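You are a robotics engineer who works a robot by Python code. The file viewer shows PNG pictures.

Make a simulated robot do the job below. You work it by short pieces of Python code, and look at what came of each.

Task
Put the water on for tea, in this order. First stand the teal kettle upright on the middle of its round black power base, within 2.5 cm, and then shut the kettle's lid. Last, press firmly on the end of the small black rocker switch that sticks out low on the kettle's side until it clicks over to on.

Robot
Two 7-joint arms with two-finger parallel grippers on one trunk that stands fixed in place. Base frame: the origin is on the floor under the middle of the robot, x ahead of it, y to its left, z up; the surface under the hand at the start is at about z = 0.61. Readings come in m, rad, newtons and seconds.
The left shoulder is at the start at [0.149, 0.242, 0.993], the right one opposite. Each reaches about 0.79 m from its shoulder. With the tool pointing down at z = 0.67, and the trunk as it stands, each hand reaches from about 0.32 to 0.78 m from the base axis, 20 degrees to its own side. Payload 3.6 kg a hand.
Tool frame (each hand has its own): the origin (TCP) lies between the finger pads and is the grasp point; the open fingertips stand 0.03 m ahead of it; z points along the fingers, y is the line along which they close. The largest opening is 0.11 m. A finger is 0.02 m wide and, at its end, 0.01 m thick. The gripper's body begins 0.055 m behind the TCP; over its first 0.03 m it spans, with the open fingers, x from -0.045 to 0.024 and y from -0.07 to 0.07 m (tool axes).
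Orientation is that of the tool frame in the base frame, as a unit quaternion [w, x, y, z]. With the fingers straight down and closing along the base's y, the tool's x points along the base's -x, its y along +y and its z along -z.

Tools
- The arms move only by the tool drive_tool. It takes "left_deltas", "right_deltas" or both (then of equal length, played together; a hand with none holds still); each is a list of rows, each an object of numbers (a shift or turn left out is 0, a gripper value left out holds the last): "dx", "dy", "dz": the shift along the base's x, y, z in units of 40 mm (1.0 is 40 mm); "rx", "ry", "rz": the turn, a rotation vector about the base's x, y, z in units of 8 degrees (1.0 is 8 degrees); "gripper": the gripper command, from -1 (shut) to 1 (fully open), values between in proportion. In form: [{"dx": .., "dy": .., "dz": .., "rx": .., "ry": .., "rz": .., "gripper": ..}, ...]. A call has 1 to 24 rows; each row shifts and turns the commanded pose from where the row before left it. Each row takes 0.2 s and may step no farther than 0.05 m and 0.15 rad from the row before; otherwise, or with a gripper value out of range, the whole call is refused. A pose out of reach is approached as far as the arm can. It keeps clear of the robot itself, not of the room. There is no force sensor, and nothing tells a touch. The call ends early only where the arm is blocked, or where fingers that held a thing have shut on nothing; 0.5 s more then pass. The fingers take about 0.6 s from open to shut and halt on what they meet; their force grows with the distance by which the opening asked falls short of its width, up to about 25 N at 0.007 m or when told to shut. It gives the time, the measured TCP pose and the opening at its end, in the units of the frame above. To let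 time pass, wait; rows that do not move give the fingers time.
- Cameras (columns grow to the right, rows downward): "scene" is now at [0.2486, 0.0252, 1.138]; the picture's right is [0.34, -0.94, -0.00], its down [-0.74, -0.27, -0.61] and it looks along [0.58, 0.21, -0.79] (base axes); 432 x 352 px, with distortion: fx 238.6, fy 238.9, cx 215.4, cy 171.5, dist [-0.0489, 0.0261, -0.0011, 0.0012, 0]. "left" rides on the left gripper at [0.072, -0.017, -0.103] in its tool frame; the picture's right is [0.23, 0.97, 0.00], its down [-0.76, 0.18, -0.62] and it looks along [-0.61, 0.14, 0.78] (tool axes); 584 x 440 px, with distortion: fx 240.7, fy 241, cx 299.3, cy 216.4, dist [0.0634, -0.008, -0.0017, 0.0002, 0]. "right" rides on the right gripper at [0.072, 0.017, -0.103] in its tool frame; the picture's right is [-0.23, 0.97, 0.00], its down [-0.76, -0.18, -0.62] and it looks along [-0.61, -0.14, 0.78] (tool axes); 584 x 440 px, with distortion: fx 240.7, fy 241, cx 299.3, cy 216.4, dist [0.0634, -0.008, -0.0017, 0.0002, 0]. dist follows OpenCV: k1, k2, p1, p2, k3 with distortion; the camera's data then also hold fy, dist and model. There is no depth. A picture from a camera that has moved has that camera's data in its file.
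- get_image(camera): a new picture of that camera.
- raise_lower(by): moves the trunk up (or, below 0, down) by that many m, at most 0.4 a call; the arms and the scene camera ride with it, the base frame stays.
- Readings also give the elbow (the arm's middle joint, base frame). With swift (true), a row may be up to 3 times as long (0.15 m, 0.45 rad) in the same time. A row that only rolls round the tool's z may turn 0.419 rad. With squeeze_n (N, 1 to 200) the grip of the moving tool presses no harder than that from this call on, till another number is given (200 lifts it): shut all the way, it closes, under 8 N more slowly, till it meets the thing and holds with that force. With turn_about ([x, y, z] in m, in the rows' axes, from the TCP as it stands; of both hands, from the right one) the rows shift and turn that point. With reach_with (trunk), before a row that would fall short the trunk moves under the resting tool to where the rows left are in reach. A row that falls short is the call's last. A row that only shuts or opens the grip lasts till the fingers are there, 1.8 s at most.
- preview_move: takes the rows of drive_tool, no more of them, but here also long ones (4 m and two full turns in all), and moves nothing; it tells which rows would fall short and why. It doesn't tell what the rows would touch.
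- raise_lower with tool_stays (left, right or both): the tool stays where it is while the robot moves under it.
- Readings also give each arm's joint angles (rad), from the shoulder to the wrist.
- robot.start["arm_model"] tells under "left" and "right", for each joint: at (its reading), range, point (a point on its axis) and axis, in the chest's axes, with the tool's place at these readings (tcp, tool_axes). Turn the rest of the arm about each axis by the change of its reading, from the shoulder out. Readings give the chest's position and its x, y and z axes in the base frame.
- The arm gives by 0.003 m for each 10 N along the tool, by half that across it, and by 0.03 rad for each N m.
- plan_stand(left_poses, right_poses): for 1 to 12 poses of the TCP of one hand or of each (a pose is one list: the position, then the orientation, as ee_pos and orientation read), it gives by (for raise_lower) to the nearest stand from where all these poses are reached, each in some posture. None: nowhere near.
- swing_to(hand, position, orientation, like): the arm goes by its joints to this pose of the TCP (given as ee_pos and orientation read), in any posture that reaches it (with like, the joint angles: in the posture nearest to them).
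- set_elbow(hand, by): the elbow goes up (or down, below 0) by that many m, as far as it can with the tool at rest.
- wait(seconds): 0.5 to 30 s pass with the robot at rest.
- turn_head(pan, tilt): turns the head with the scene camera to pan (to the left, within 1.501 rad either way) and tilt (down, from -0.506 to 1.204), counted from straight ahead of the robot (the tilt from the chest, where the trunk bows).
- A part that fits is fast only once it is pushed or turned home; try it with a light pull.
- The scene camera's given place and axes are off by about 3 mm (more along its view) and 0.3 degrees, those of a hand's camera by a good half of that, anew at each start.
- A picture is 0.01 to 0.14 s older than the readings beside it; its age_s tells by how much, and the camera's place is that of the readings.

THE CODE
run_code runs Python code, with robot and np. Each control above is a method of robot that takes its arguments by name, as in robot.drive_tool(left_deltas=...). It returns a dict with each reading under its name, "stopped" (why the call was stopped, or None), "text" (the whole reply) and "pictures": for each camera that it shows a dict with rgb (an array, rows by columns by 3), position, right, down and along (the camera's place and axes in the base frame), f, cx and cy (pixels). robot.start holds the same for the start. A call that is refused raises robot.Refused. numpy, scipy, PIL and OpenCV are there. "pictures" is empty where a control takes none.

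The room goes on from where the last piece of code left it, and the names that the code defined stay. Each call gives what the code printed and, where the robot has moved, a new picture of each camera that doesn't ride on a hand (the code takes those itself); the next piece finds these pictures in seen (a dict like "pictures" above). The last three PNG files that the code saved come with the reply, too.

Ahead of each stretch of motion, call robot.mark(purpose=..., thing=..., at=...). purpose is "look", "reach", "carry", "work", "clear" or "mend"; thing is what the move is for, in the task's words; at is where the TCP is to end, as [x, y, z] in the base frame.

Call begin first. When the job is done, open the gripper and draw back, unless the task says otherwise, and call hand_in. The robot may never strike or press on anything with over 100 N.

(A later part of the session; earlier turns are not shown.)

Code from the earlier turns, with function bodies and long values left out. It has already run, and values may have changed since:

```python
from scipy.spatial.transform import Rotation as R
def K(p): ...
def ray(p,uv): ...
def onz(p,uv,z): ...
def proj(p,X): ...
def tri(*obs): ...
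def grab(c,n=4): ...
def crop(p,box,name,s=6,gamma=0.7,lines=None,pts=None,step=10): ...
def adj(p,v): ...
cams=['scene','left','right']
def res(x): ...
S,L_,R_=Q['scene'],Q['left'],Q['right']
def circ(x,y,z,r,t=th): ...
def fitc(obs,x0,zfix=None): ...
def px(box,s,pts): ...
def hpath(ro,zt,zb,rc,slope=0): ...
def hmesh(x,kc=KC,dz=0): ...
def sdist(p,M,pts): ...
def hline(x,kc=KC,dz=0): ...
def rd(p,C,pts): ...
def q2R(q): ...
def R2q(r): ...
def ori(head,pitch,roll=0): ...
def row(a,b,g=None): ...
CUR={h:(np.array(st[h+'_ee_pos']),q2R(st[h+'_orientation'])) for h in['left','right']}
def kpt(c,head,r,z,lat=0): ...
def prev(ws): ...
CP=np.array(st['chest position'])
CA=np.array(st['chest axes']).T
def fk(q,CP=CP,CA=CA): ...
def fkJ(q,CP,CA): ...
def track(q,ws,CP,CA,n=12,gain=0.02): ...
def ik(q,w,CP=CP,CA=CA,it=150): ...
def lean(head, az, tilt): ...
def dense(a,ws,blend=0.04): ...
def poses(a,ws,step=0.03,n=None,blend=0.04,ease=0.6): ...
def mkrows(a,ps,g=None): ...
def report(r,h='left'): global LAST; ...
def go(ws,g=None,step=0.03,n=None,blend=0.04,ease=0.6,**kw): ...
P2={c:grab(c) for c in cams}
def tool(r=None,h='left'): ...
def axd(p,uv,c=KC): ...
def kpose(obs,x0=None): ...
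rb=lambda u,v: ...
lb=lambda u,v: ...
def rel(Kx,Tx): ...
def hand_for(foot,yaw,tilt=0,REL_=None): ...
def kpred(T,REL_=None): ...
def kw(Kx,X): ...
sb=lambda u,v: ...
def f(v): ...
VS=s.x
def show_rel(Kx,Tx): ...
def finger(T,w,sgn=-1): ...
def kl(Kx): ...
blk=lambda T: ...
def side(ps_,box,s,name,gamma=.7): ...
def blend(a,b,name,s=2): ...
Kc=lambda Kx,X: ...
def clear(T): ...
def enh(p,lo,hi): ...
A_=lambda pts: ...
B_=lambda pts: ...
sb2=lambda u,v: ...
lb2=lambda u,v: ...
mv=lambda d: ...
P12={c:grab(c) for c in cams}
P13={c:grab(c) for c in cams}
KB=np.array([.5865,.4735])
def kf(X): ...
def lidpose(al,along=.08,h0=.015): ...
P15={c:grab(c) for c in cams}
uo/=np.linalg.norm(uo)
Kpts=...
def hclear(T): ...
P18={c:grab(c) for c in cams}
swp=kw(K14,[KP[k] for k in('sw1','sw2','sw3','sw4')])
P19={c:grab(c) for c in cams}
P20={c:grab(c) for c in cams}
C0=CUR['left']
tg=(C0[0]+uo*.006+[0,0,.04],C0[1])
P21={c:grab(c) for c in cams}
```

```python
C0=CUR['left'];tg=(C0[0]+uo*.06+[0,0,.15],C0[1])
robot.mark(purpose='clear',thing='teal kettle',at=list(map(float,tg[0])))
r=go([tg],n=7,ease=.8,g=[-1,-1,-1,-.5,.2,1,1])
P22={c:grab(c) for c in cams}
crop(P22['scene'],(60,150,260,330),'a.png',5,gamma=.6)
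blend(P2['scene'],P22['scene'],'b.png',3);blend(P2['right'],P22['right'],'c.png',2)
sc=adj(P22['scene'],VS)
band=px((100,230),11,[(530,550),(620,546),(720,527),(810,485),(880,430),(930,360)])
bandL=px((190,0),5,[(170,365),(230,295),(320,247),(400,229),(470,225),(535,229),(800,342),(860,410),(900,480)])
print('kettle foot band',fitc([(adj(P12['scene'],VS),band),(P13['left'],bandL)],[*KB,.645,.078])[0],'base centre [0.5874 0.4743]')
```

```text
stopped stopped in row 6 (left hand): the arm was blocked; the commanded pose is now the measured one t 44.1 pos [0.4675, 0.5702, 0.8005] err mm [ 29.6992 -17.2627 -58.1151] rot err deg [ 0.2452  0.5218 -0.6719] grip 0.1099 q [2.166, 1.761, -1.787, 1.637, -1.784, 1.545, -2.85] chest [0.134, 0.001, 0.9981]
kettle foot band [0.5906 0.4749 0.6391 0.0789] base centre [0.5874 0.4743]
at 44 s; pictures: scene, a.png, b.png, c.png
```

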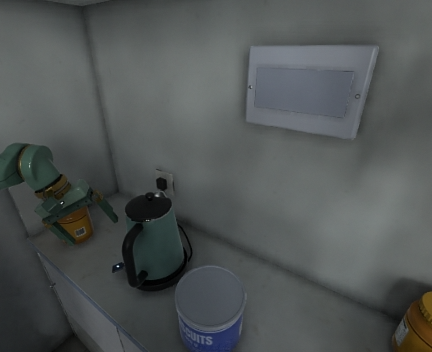

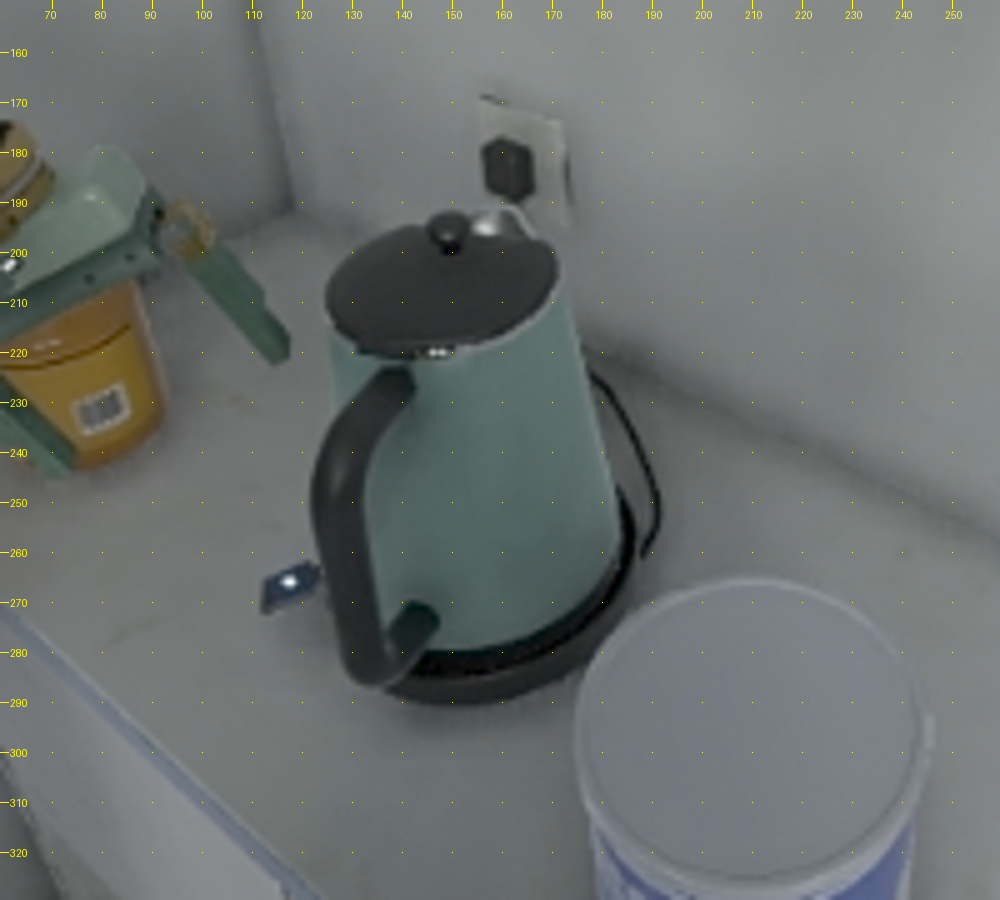

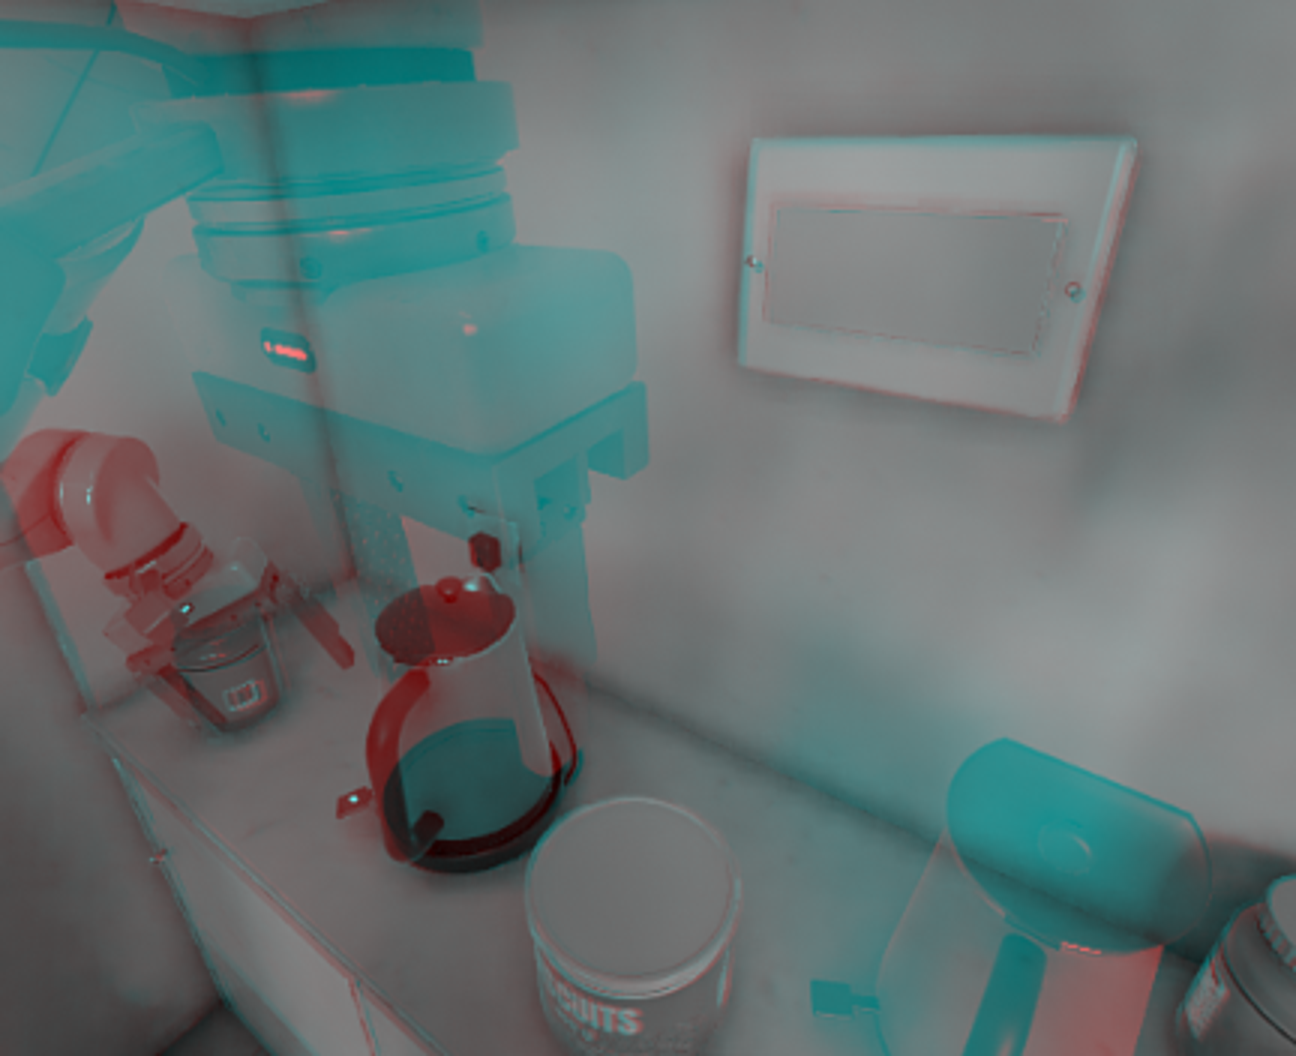

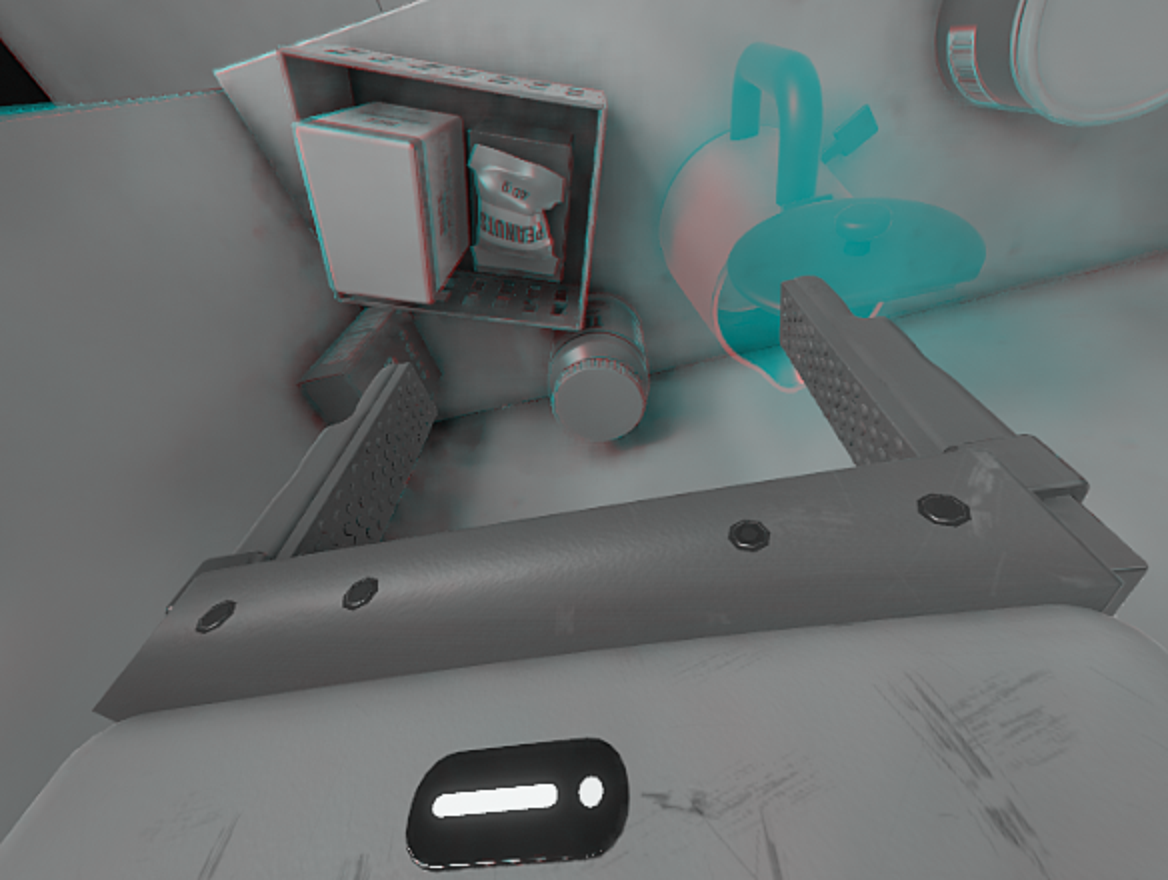

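```python
print(LAST['text'])
CUR['left']=tool()
for q in ([2.477,1.637,-2.115,2.29,-2.531,1.583,-2.494],[2.36,1.592,-2.192,2.238,-2.608,1.396,-2.342],[2.522,1.595,-1.721,2.26,-2.419,2.004,-2.822],[2.26,1.382,-1.782,1.854,-2.349,1.569,-2.7],[2.173,1.609,-2.178,1.571,-1.541,1.054,-2.714],[2.154,1.646,-2.112,1.592,-1.581,1.112,-2.726],LAST['left_joint angles']):
    p,Rm,J,pp=fkJ(q,CP,CA);print(p,'elbow',pp[3],'j5',pp[4],'wrist',pp[5])
crop(P22['left'],(0,0,584,440),'a.png',2,step=50,gamma=.6)
crop(P22['scene'],(0,0,432,352),'b.png',3,step=50,gamma=.6)
```

```text
clock: 44.1
left_ee_pos: [0.4675, 0.5702, 0.8005]
left_orientation: [0.085, -0.425, 0.884, -0.175]
left_grip_width: 0.1099
left_joint angles: [2.166, 1.761, -1.787, 1.637, -1.784, 1.545, -2.85]
left_elbow: [0.1231, 0.552, 0.9792]
right_ee_pos: [0.5354, -0.1073, 1.0265]
right_orientation: [-0.006, 0.014, 1.0, 0.0]
right_grip_width: 0.1099
right_joint angles: [2.639, 0.435, -1.798, 1.562, -1.632, 2.054, -2.724]
right_elbow: [0.3795, -0.3528, 1.1753]
left joints allow a turn about the tool's z of: [0.0, -5.76]
trunk travel left (down, up): [-0.112, 0.651]
chest position: [0.134, 0.001, 0.9981]
chest axes: [[0.9305, -0.0055, -0.3664], [0.0048, 1.0, -0.0028], [0.3664, 0.0008, 0.9305]]
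head pan, tilt: [0.6, 0.452]
stopped in row 6 (left hand): the arm was blocked; the commanded pose is now the measured one
[0.493  0.4359 0.8207] elbow [0.1595 0.5552 0.9814] j5 [0.2501 0.5214 0.9819] wrist [0.4044 0.4011 0.9851]
[0.5032 0.4415 0.7733] elbow [0.1706 0.5546 0.9836] j5 [0.2599 0.522  0.9658] wrist [0.4129 0.4036 0.9361]
[0.4788 0.4342 0.9386] elbow [0.1682 0.5548 1.0002] j5 [0.2504 0.5208 1.0382] wrist [0.3901 0.4    1.103 ]
[0.5884 0.4756 0.875 ] elbow [0.2322 0.5433 1.0136] j5 [0.327  0.5277 1.0237] wrist [0.5011 0.4395 1.0398]
[0.49   0.5476 0.6985] elbow [0.1636 0.5549 0.9787] j5 [0.2483 0.5868 0.9447] wrist [0.4304 0.5929 0.8731]
[0.4832 0.5514 0.7099] elbow [0.1527 0.5552 0.9778] j5 [0.2384 0.5882 0.9475] wrist [0.4236 0.5967 0.8845]
[0.4601 0.5728 0.8051] elbow [0.1193 0.554  0.9791] j5 [0.2073 0.5938 0.9787] wrist [0.4017 0.6172 0.9803]
at 44 s; pictures: a.png, b.png
```

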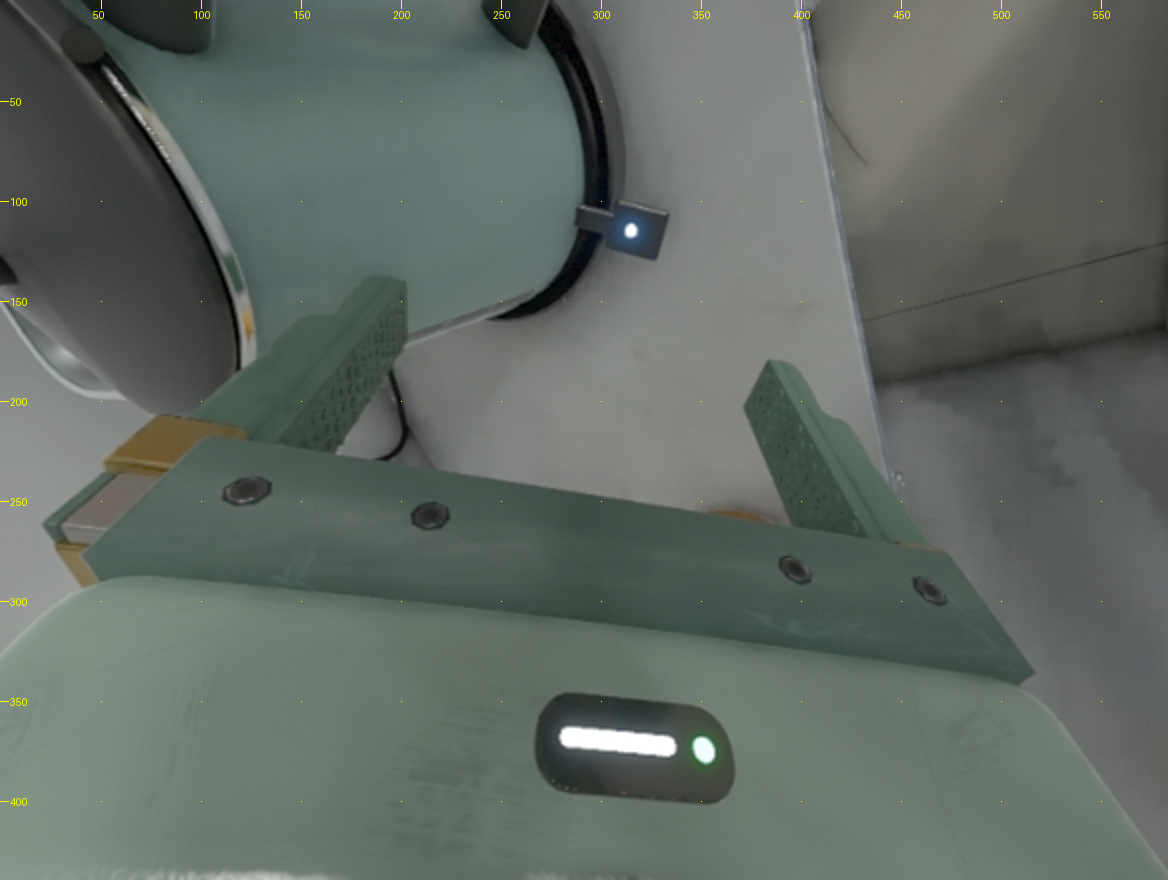

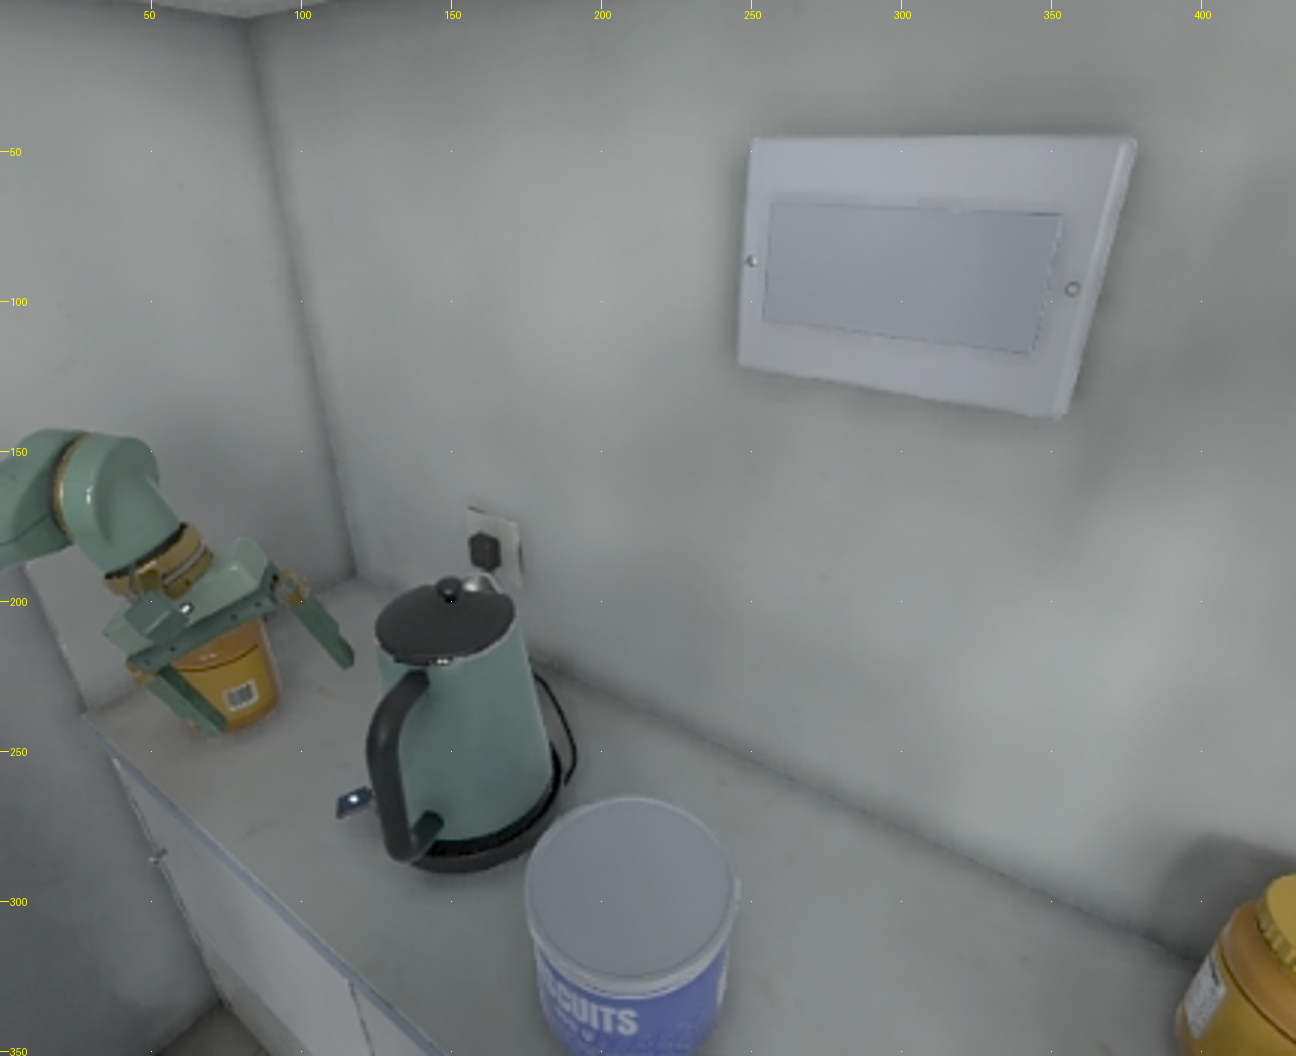

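```python
for uv in[(0,307),(28,323),(0,340)]:print([onz(S,uv,z) for z in(0,.3,.6)])
crop(S,(0,240,140,352),'a.png',6,gamma=.5)
crop(L_,(400,0,584,140),'b.png',5,gamma=.5)
C0=CUR['left']
ws=[(C0[0]+[.022,.03,.008],R.from_euler('z',4,degrees=True)*C0[1]),(C0[0]+[.04,.055,.085],R.from_euler('z',15,degrees=True)*C0[1])]
ps=poses(C0,ws,n=6,ease=.8)
for (q,e),w in zip(track(LAST['left_joint angles'],ps,CP,CA,gain=0.002),ps):
    X=w[1].inv().apply(Kpts-w[0]);d=np.linalg.norm(np.maximum(0,np.maximum(np.array([-.012,-.075,-.06])-X,X-[.012,.075,.03])),axis=1).min()
    print(e,q[6].round(2),round(d,3))
print(robot.preview_move(left_deltas=mkrows(C0,ps))['text'])
```

```text
[array([0.0835, 0.9325, 0.    ]), array([0.127 , 0.6918, 0.3   ]), array([0.1706, 0.4512, 0.6   ])]
[array([0.0781, 0.7751, 0.    ]), array([0.123, 0.576, 0.3  ]), array([0.168 , 0.3768, 0.6   ])]
[array([-0.0002,  0.8331,  0.    ]), array([0.0654, 0.6186, 0.3   ]), array([0.131 , 0.4042, 0.6   ])]
[0.1347 0.5551 0.9824] -2.85 0.011
[0.1481 0.5555 0.9857] -2.86 0.016
[0.1581 0.5554 0.9894] -2.84 0.027
[0.1657 0.5551 0.9932] -2.81 0.046
[0.1728 0.5546 0.9969] -2.79 0.065
[0.1766 0.5542 0.9989] -2.78 0.075
every row is in reach
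at 44 s; pictures: scene, a.png, b.png
```

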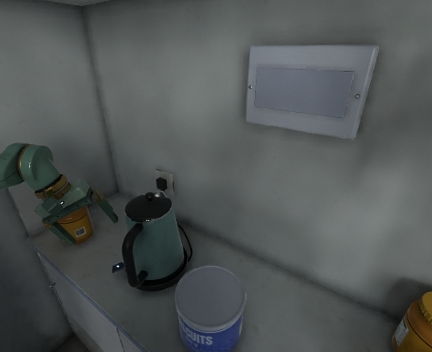

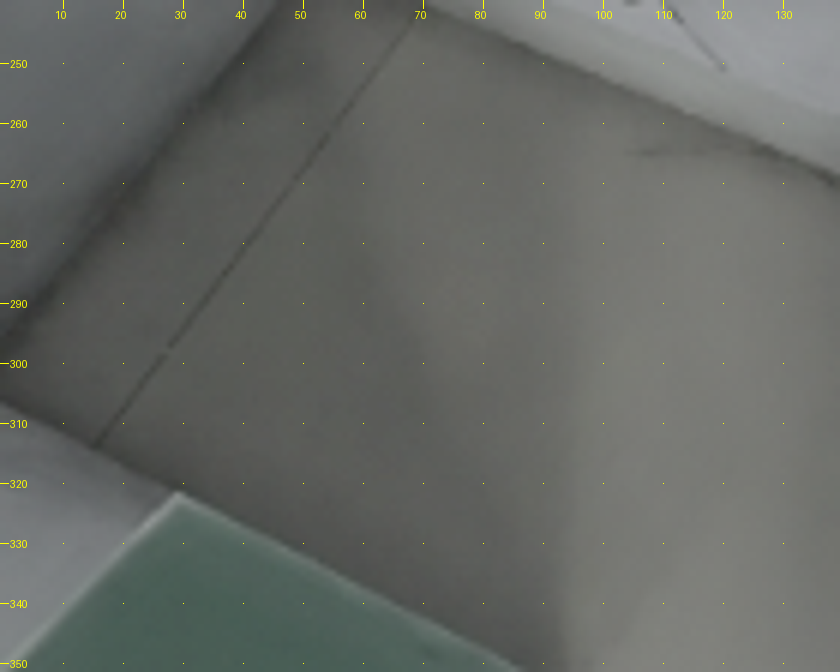

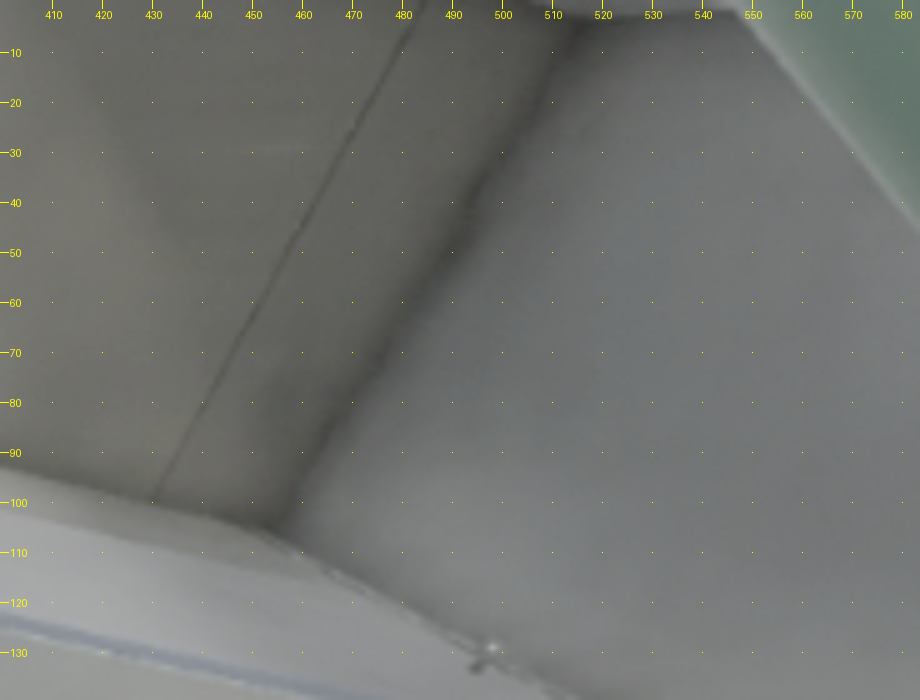

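```python
ws=[(C0[0]+[.018,.03,.008],R.from_euler('z',4,degrees=True)*C0[1]),(C0[0]+[.045,.06,.105],R.from_euler('z',18,degrees=True)*C0[1])]
robot.mark(purpose='mend',thing='left elbow clear of the wall, hand clear of the kettle',at=list(map(float,ws[-1][0])))
r=go(ws,n=7,ease=.8);print(r['text'])
P23={c:grab(c) for c in cams}
crop(P23['scene'],(60,150,260,330),'a.png',5,gamma=.6)
blend(P2['scene'],P23['scene'],'b.png',3);crop(P23['left'],(0,0,584,440),'c.png',2,step=50,gamma=.6)
```

```text
stopped None t 46.0 pos [0.5138, 0.629, 0.9084] err mm [ 1.3 -1.2  2.9] rot err deg [-0.0558 -0.3496 -0.3707] grip 0.1099 q [2.222, 1.539, -1.548, 1.281, -2.018, 1.868, -2.772] chest [0.1299, 0.0, 0.9986]
clock: 46.0
left_ee_pos: [0.5138, 0.629, 0.9084]
left_orientation: [0.113, -0.555, 0.808, -0.162]
left_grip_width: 0.1099
left_joint angles: [2.222, 1.539, -1.548, 1.281, -2.018, 1.868, -2.772]
left_elbow: [0.1855, 0.5541, 1.004]
right_ee_pos: [0.531, -0.1107, 1.0303]
right_orientation: [-0.003, 0.02, 1.0, 0.001]
right_grip_width: 0.1099
right_joint angles: [2.641, 0.452, -1.798, 1.578, -1.632, 2.054, -2.707]
right_elbow: [0.3785, -0.3542, 1.177]
left joints allow a turn about the tool's z of: [0.175, -5.76]
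trunk travel left (down, up): [-0.112, 0.651]
chest position: [0.1299, 0.0, 0.9986]
chest axes: [[0.9321, -0.0001, -0.3622], [0.0, 1.0, -0.0002], [0.3622, 0.0002, 0.9321]]
head pan, tilt: [0.6, 0.452]
at 46 s; pictures: scene, a.png, b.png, c.png
```

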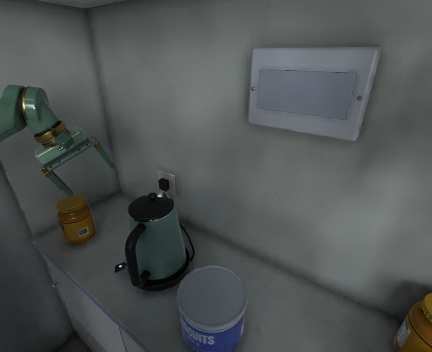

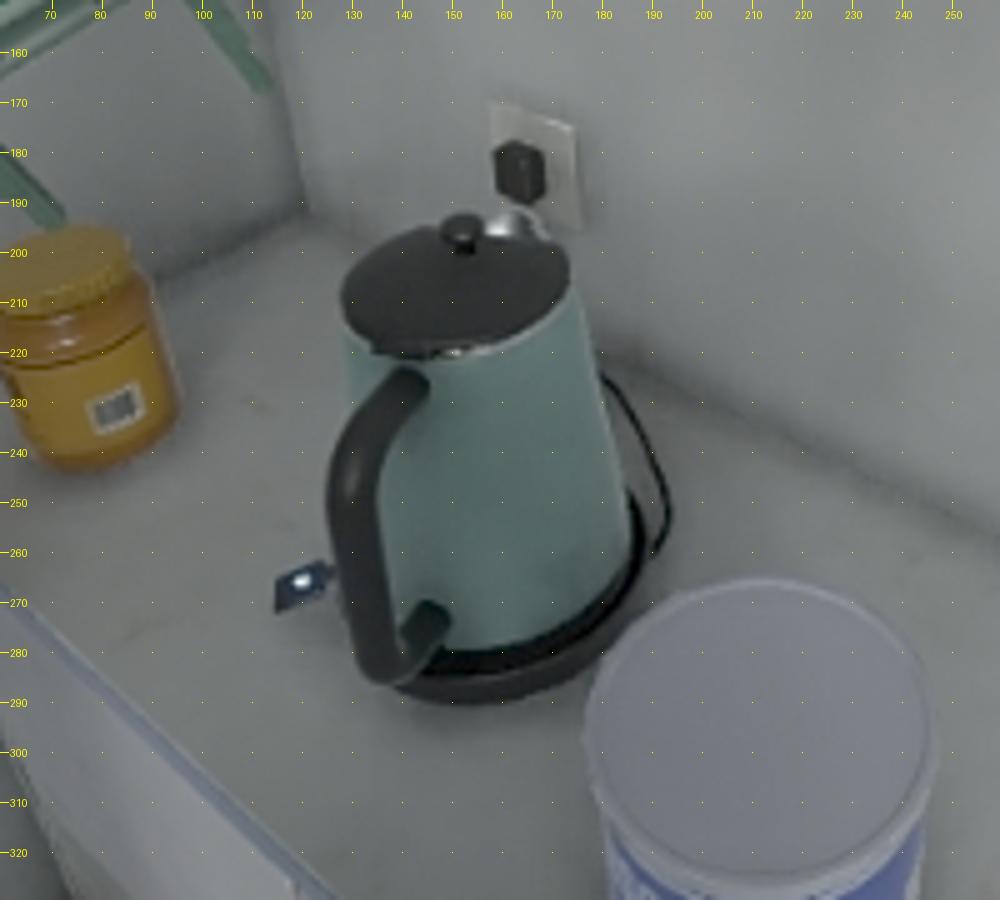

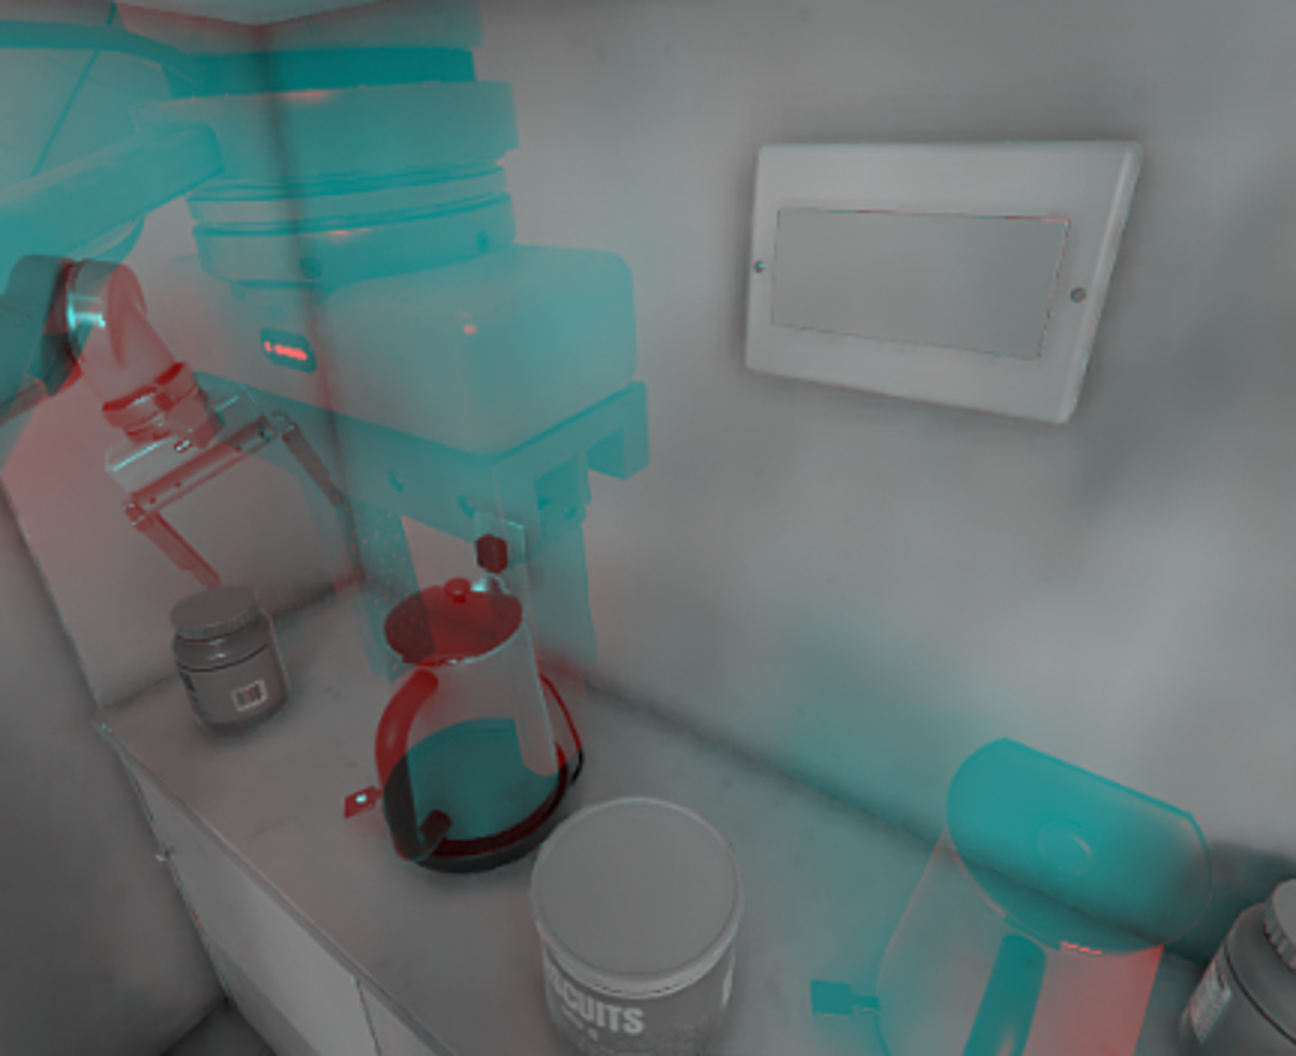

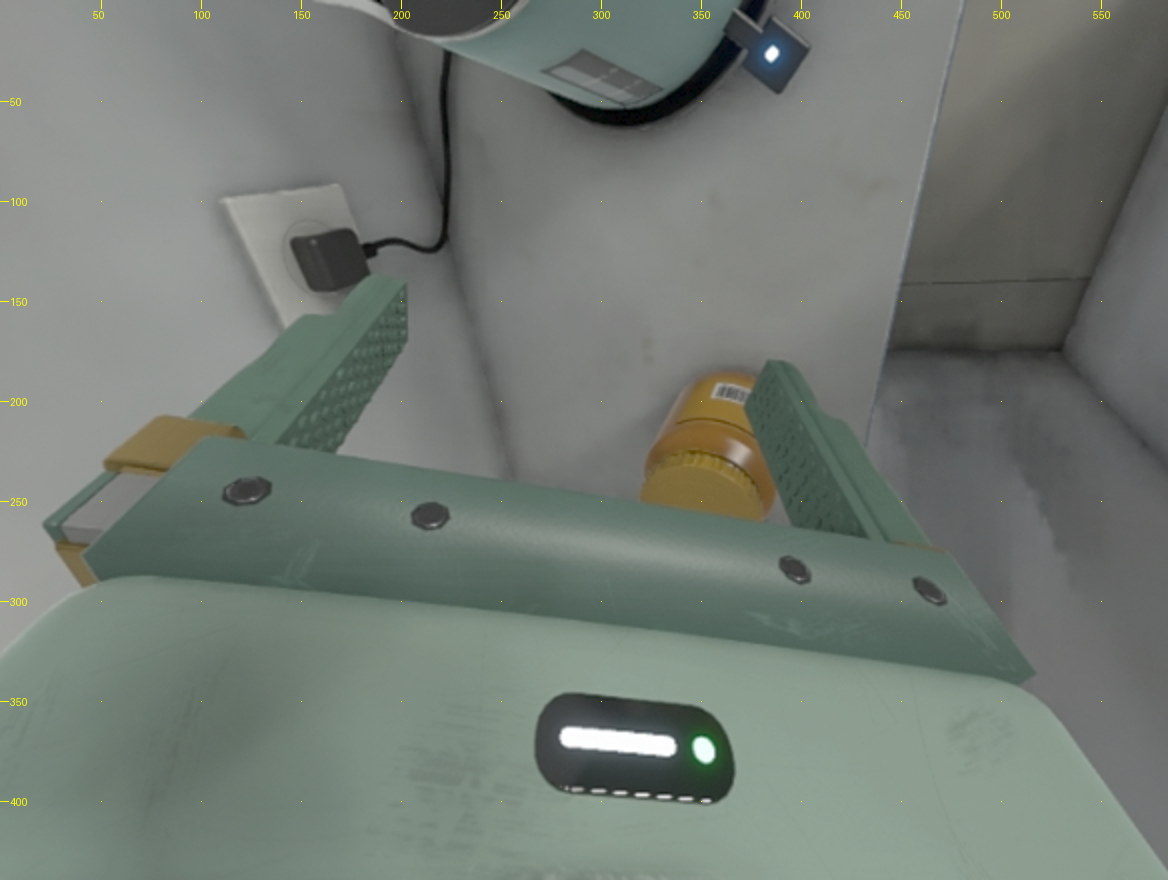

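Request:
hand_in()

```text
Handed in.
```

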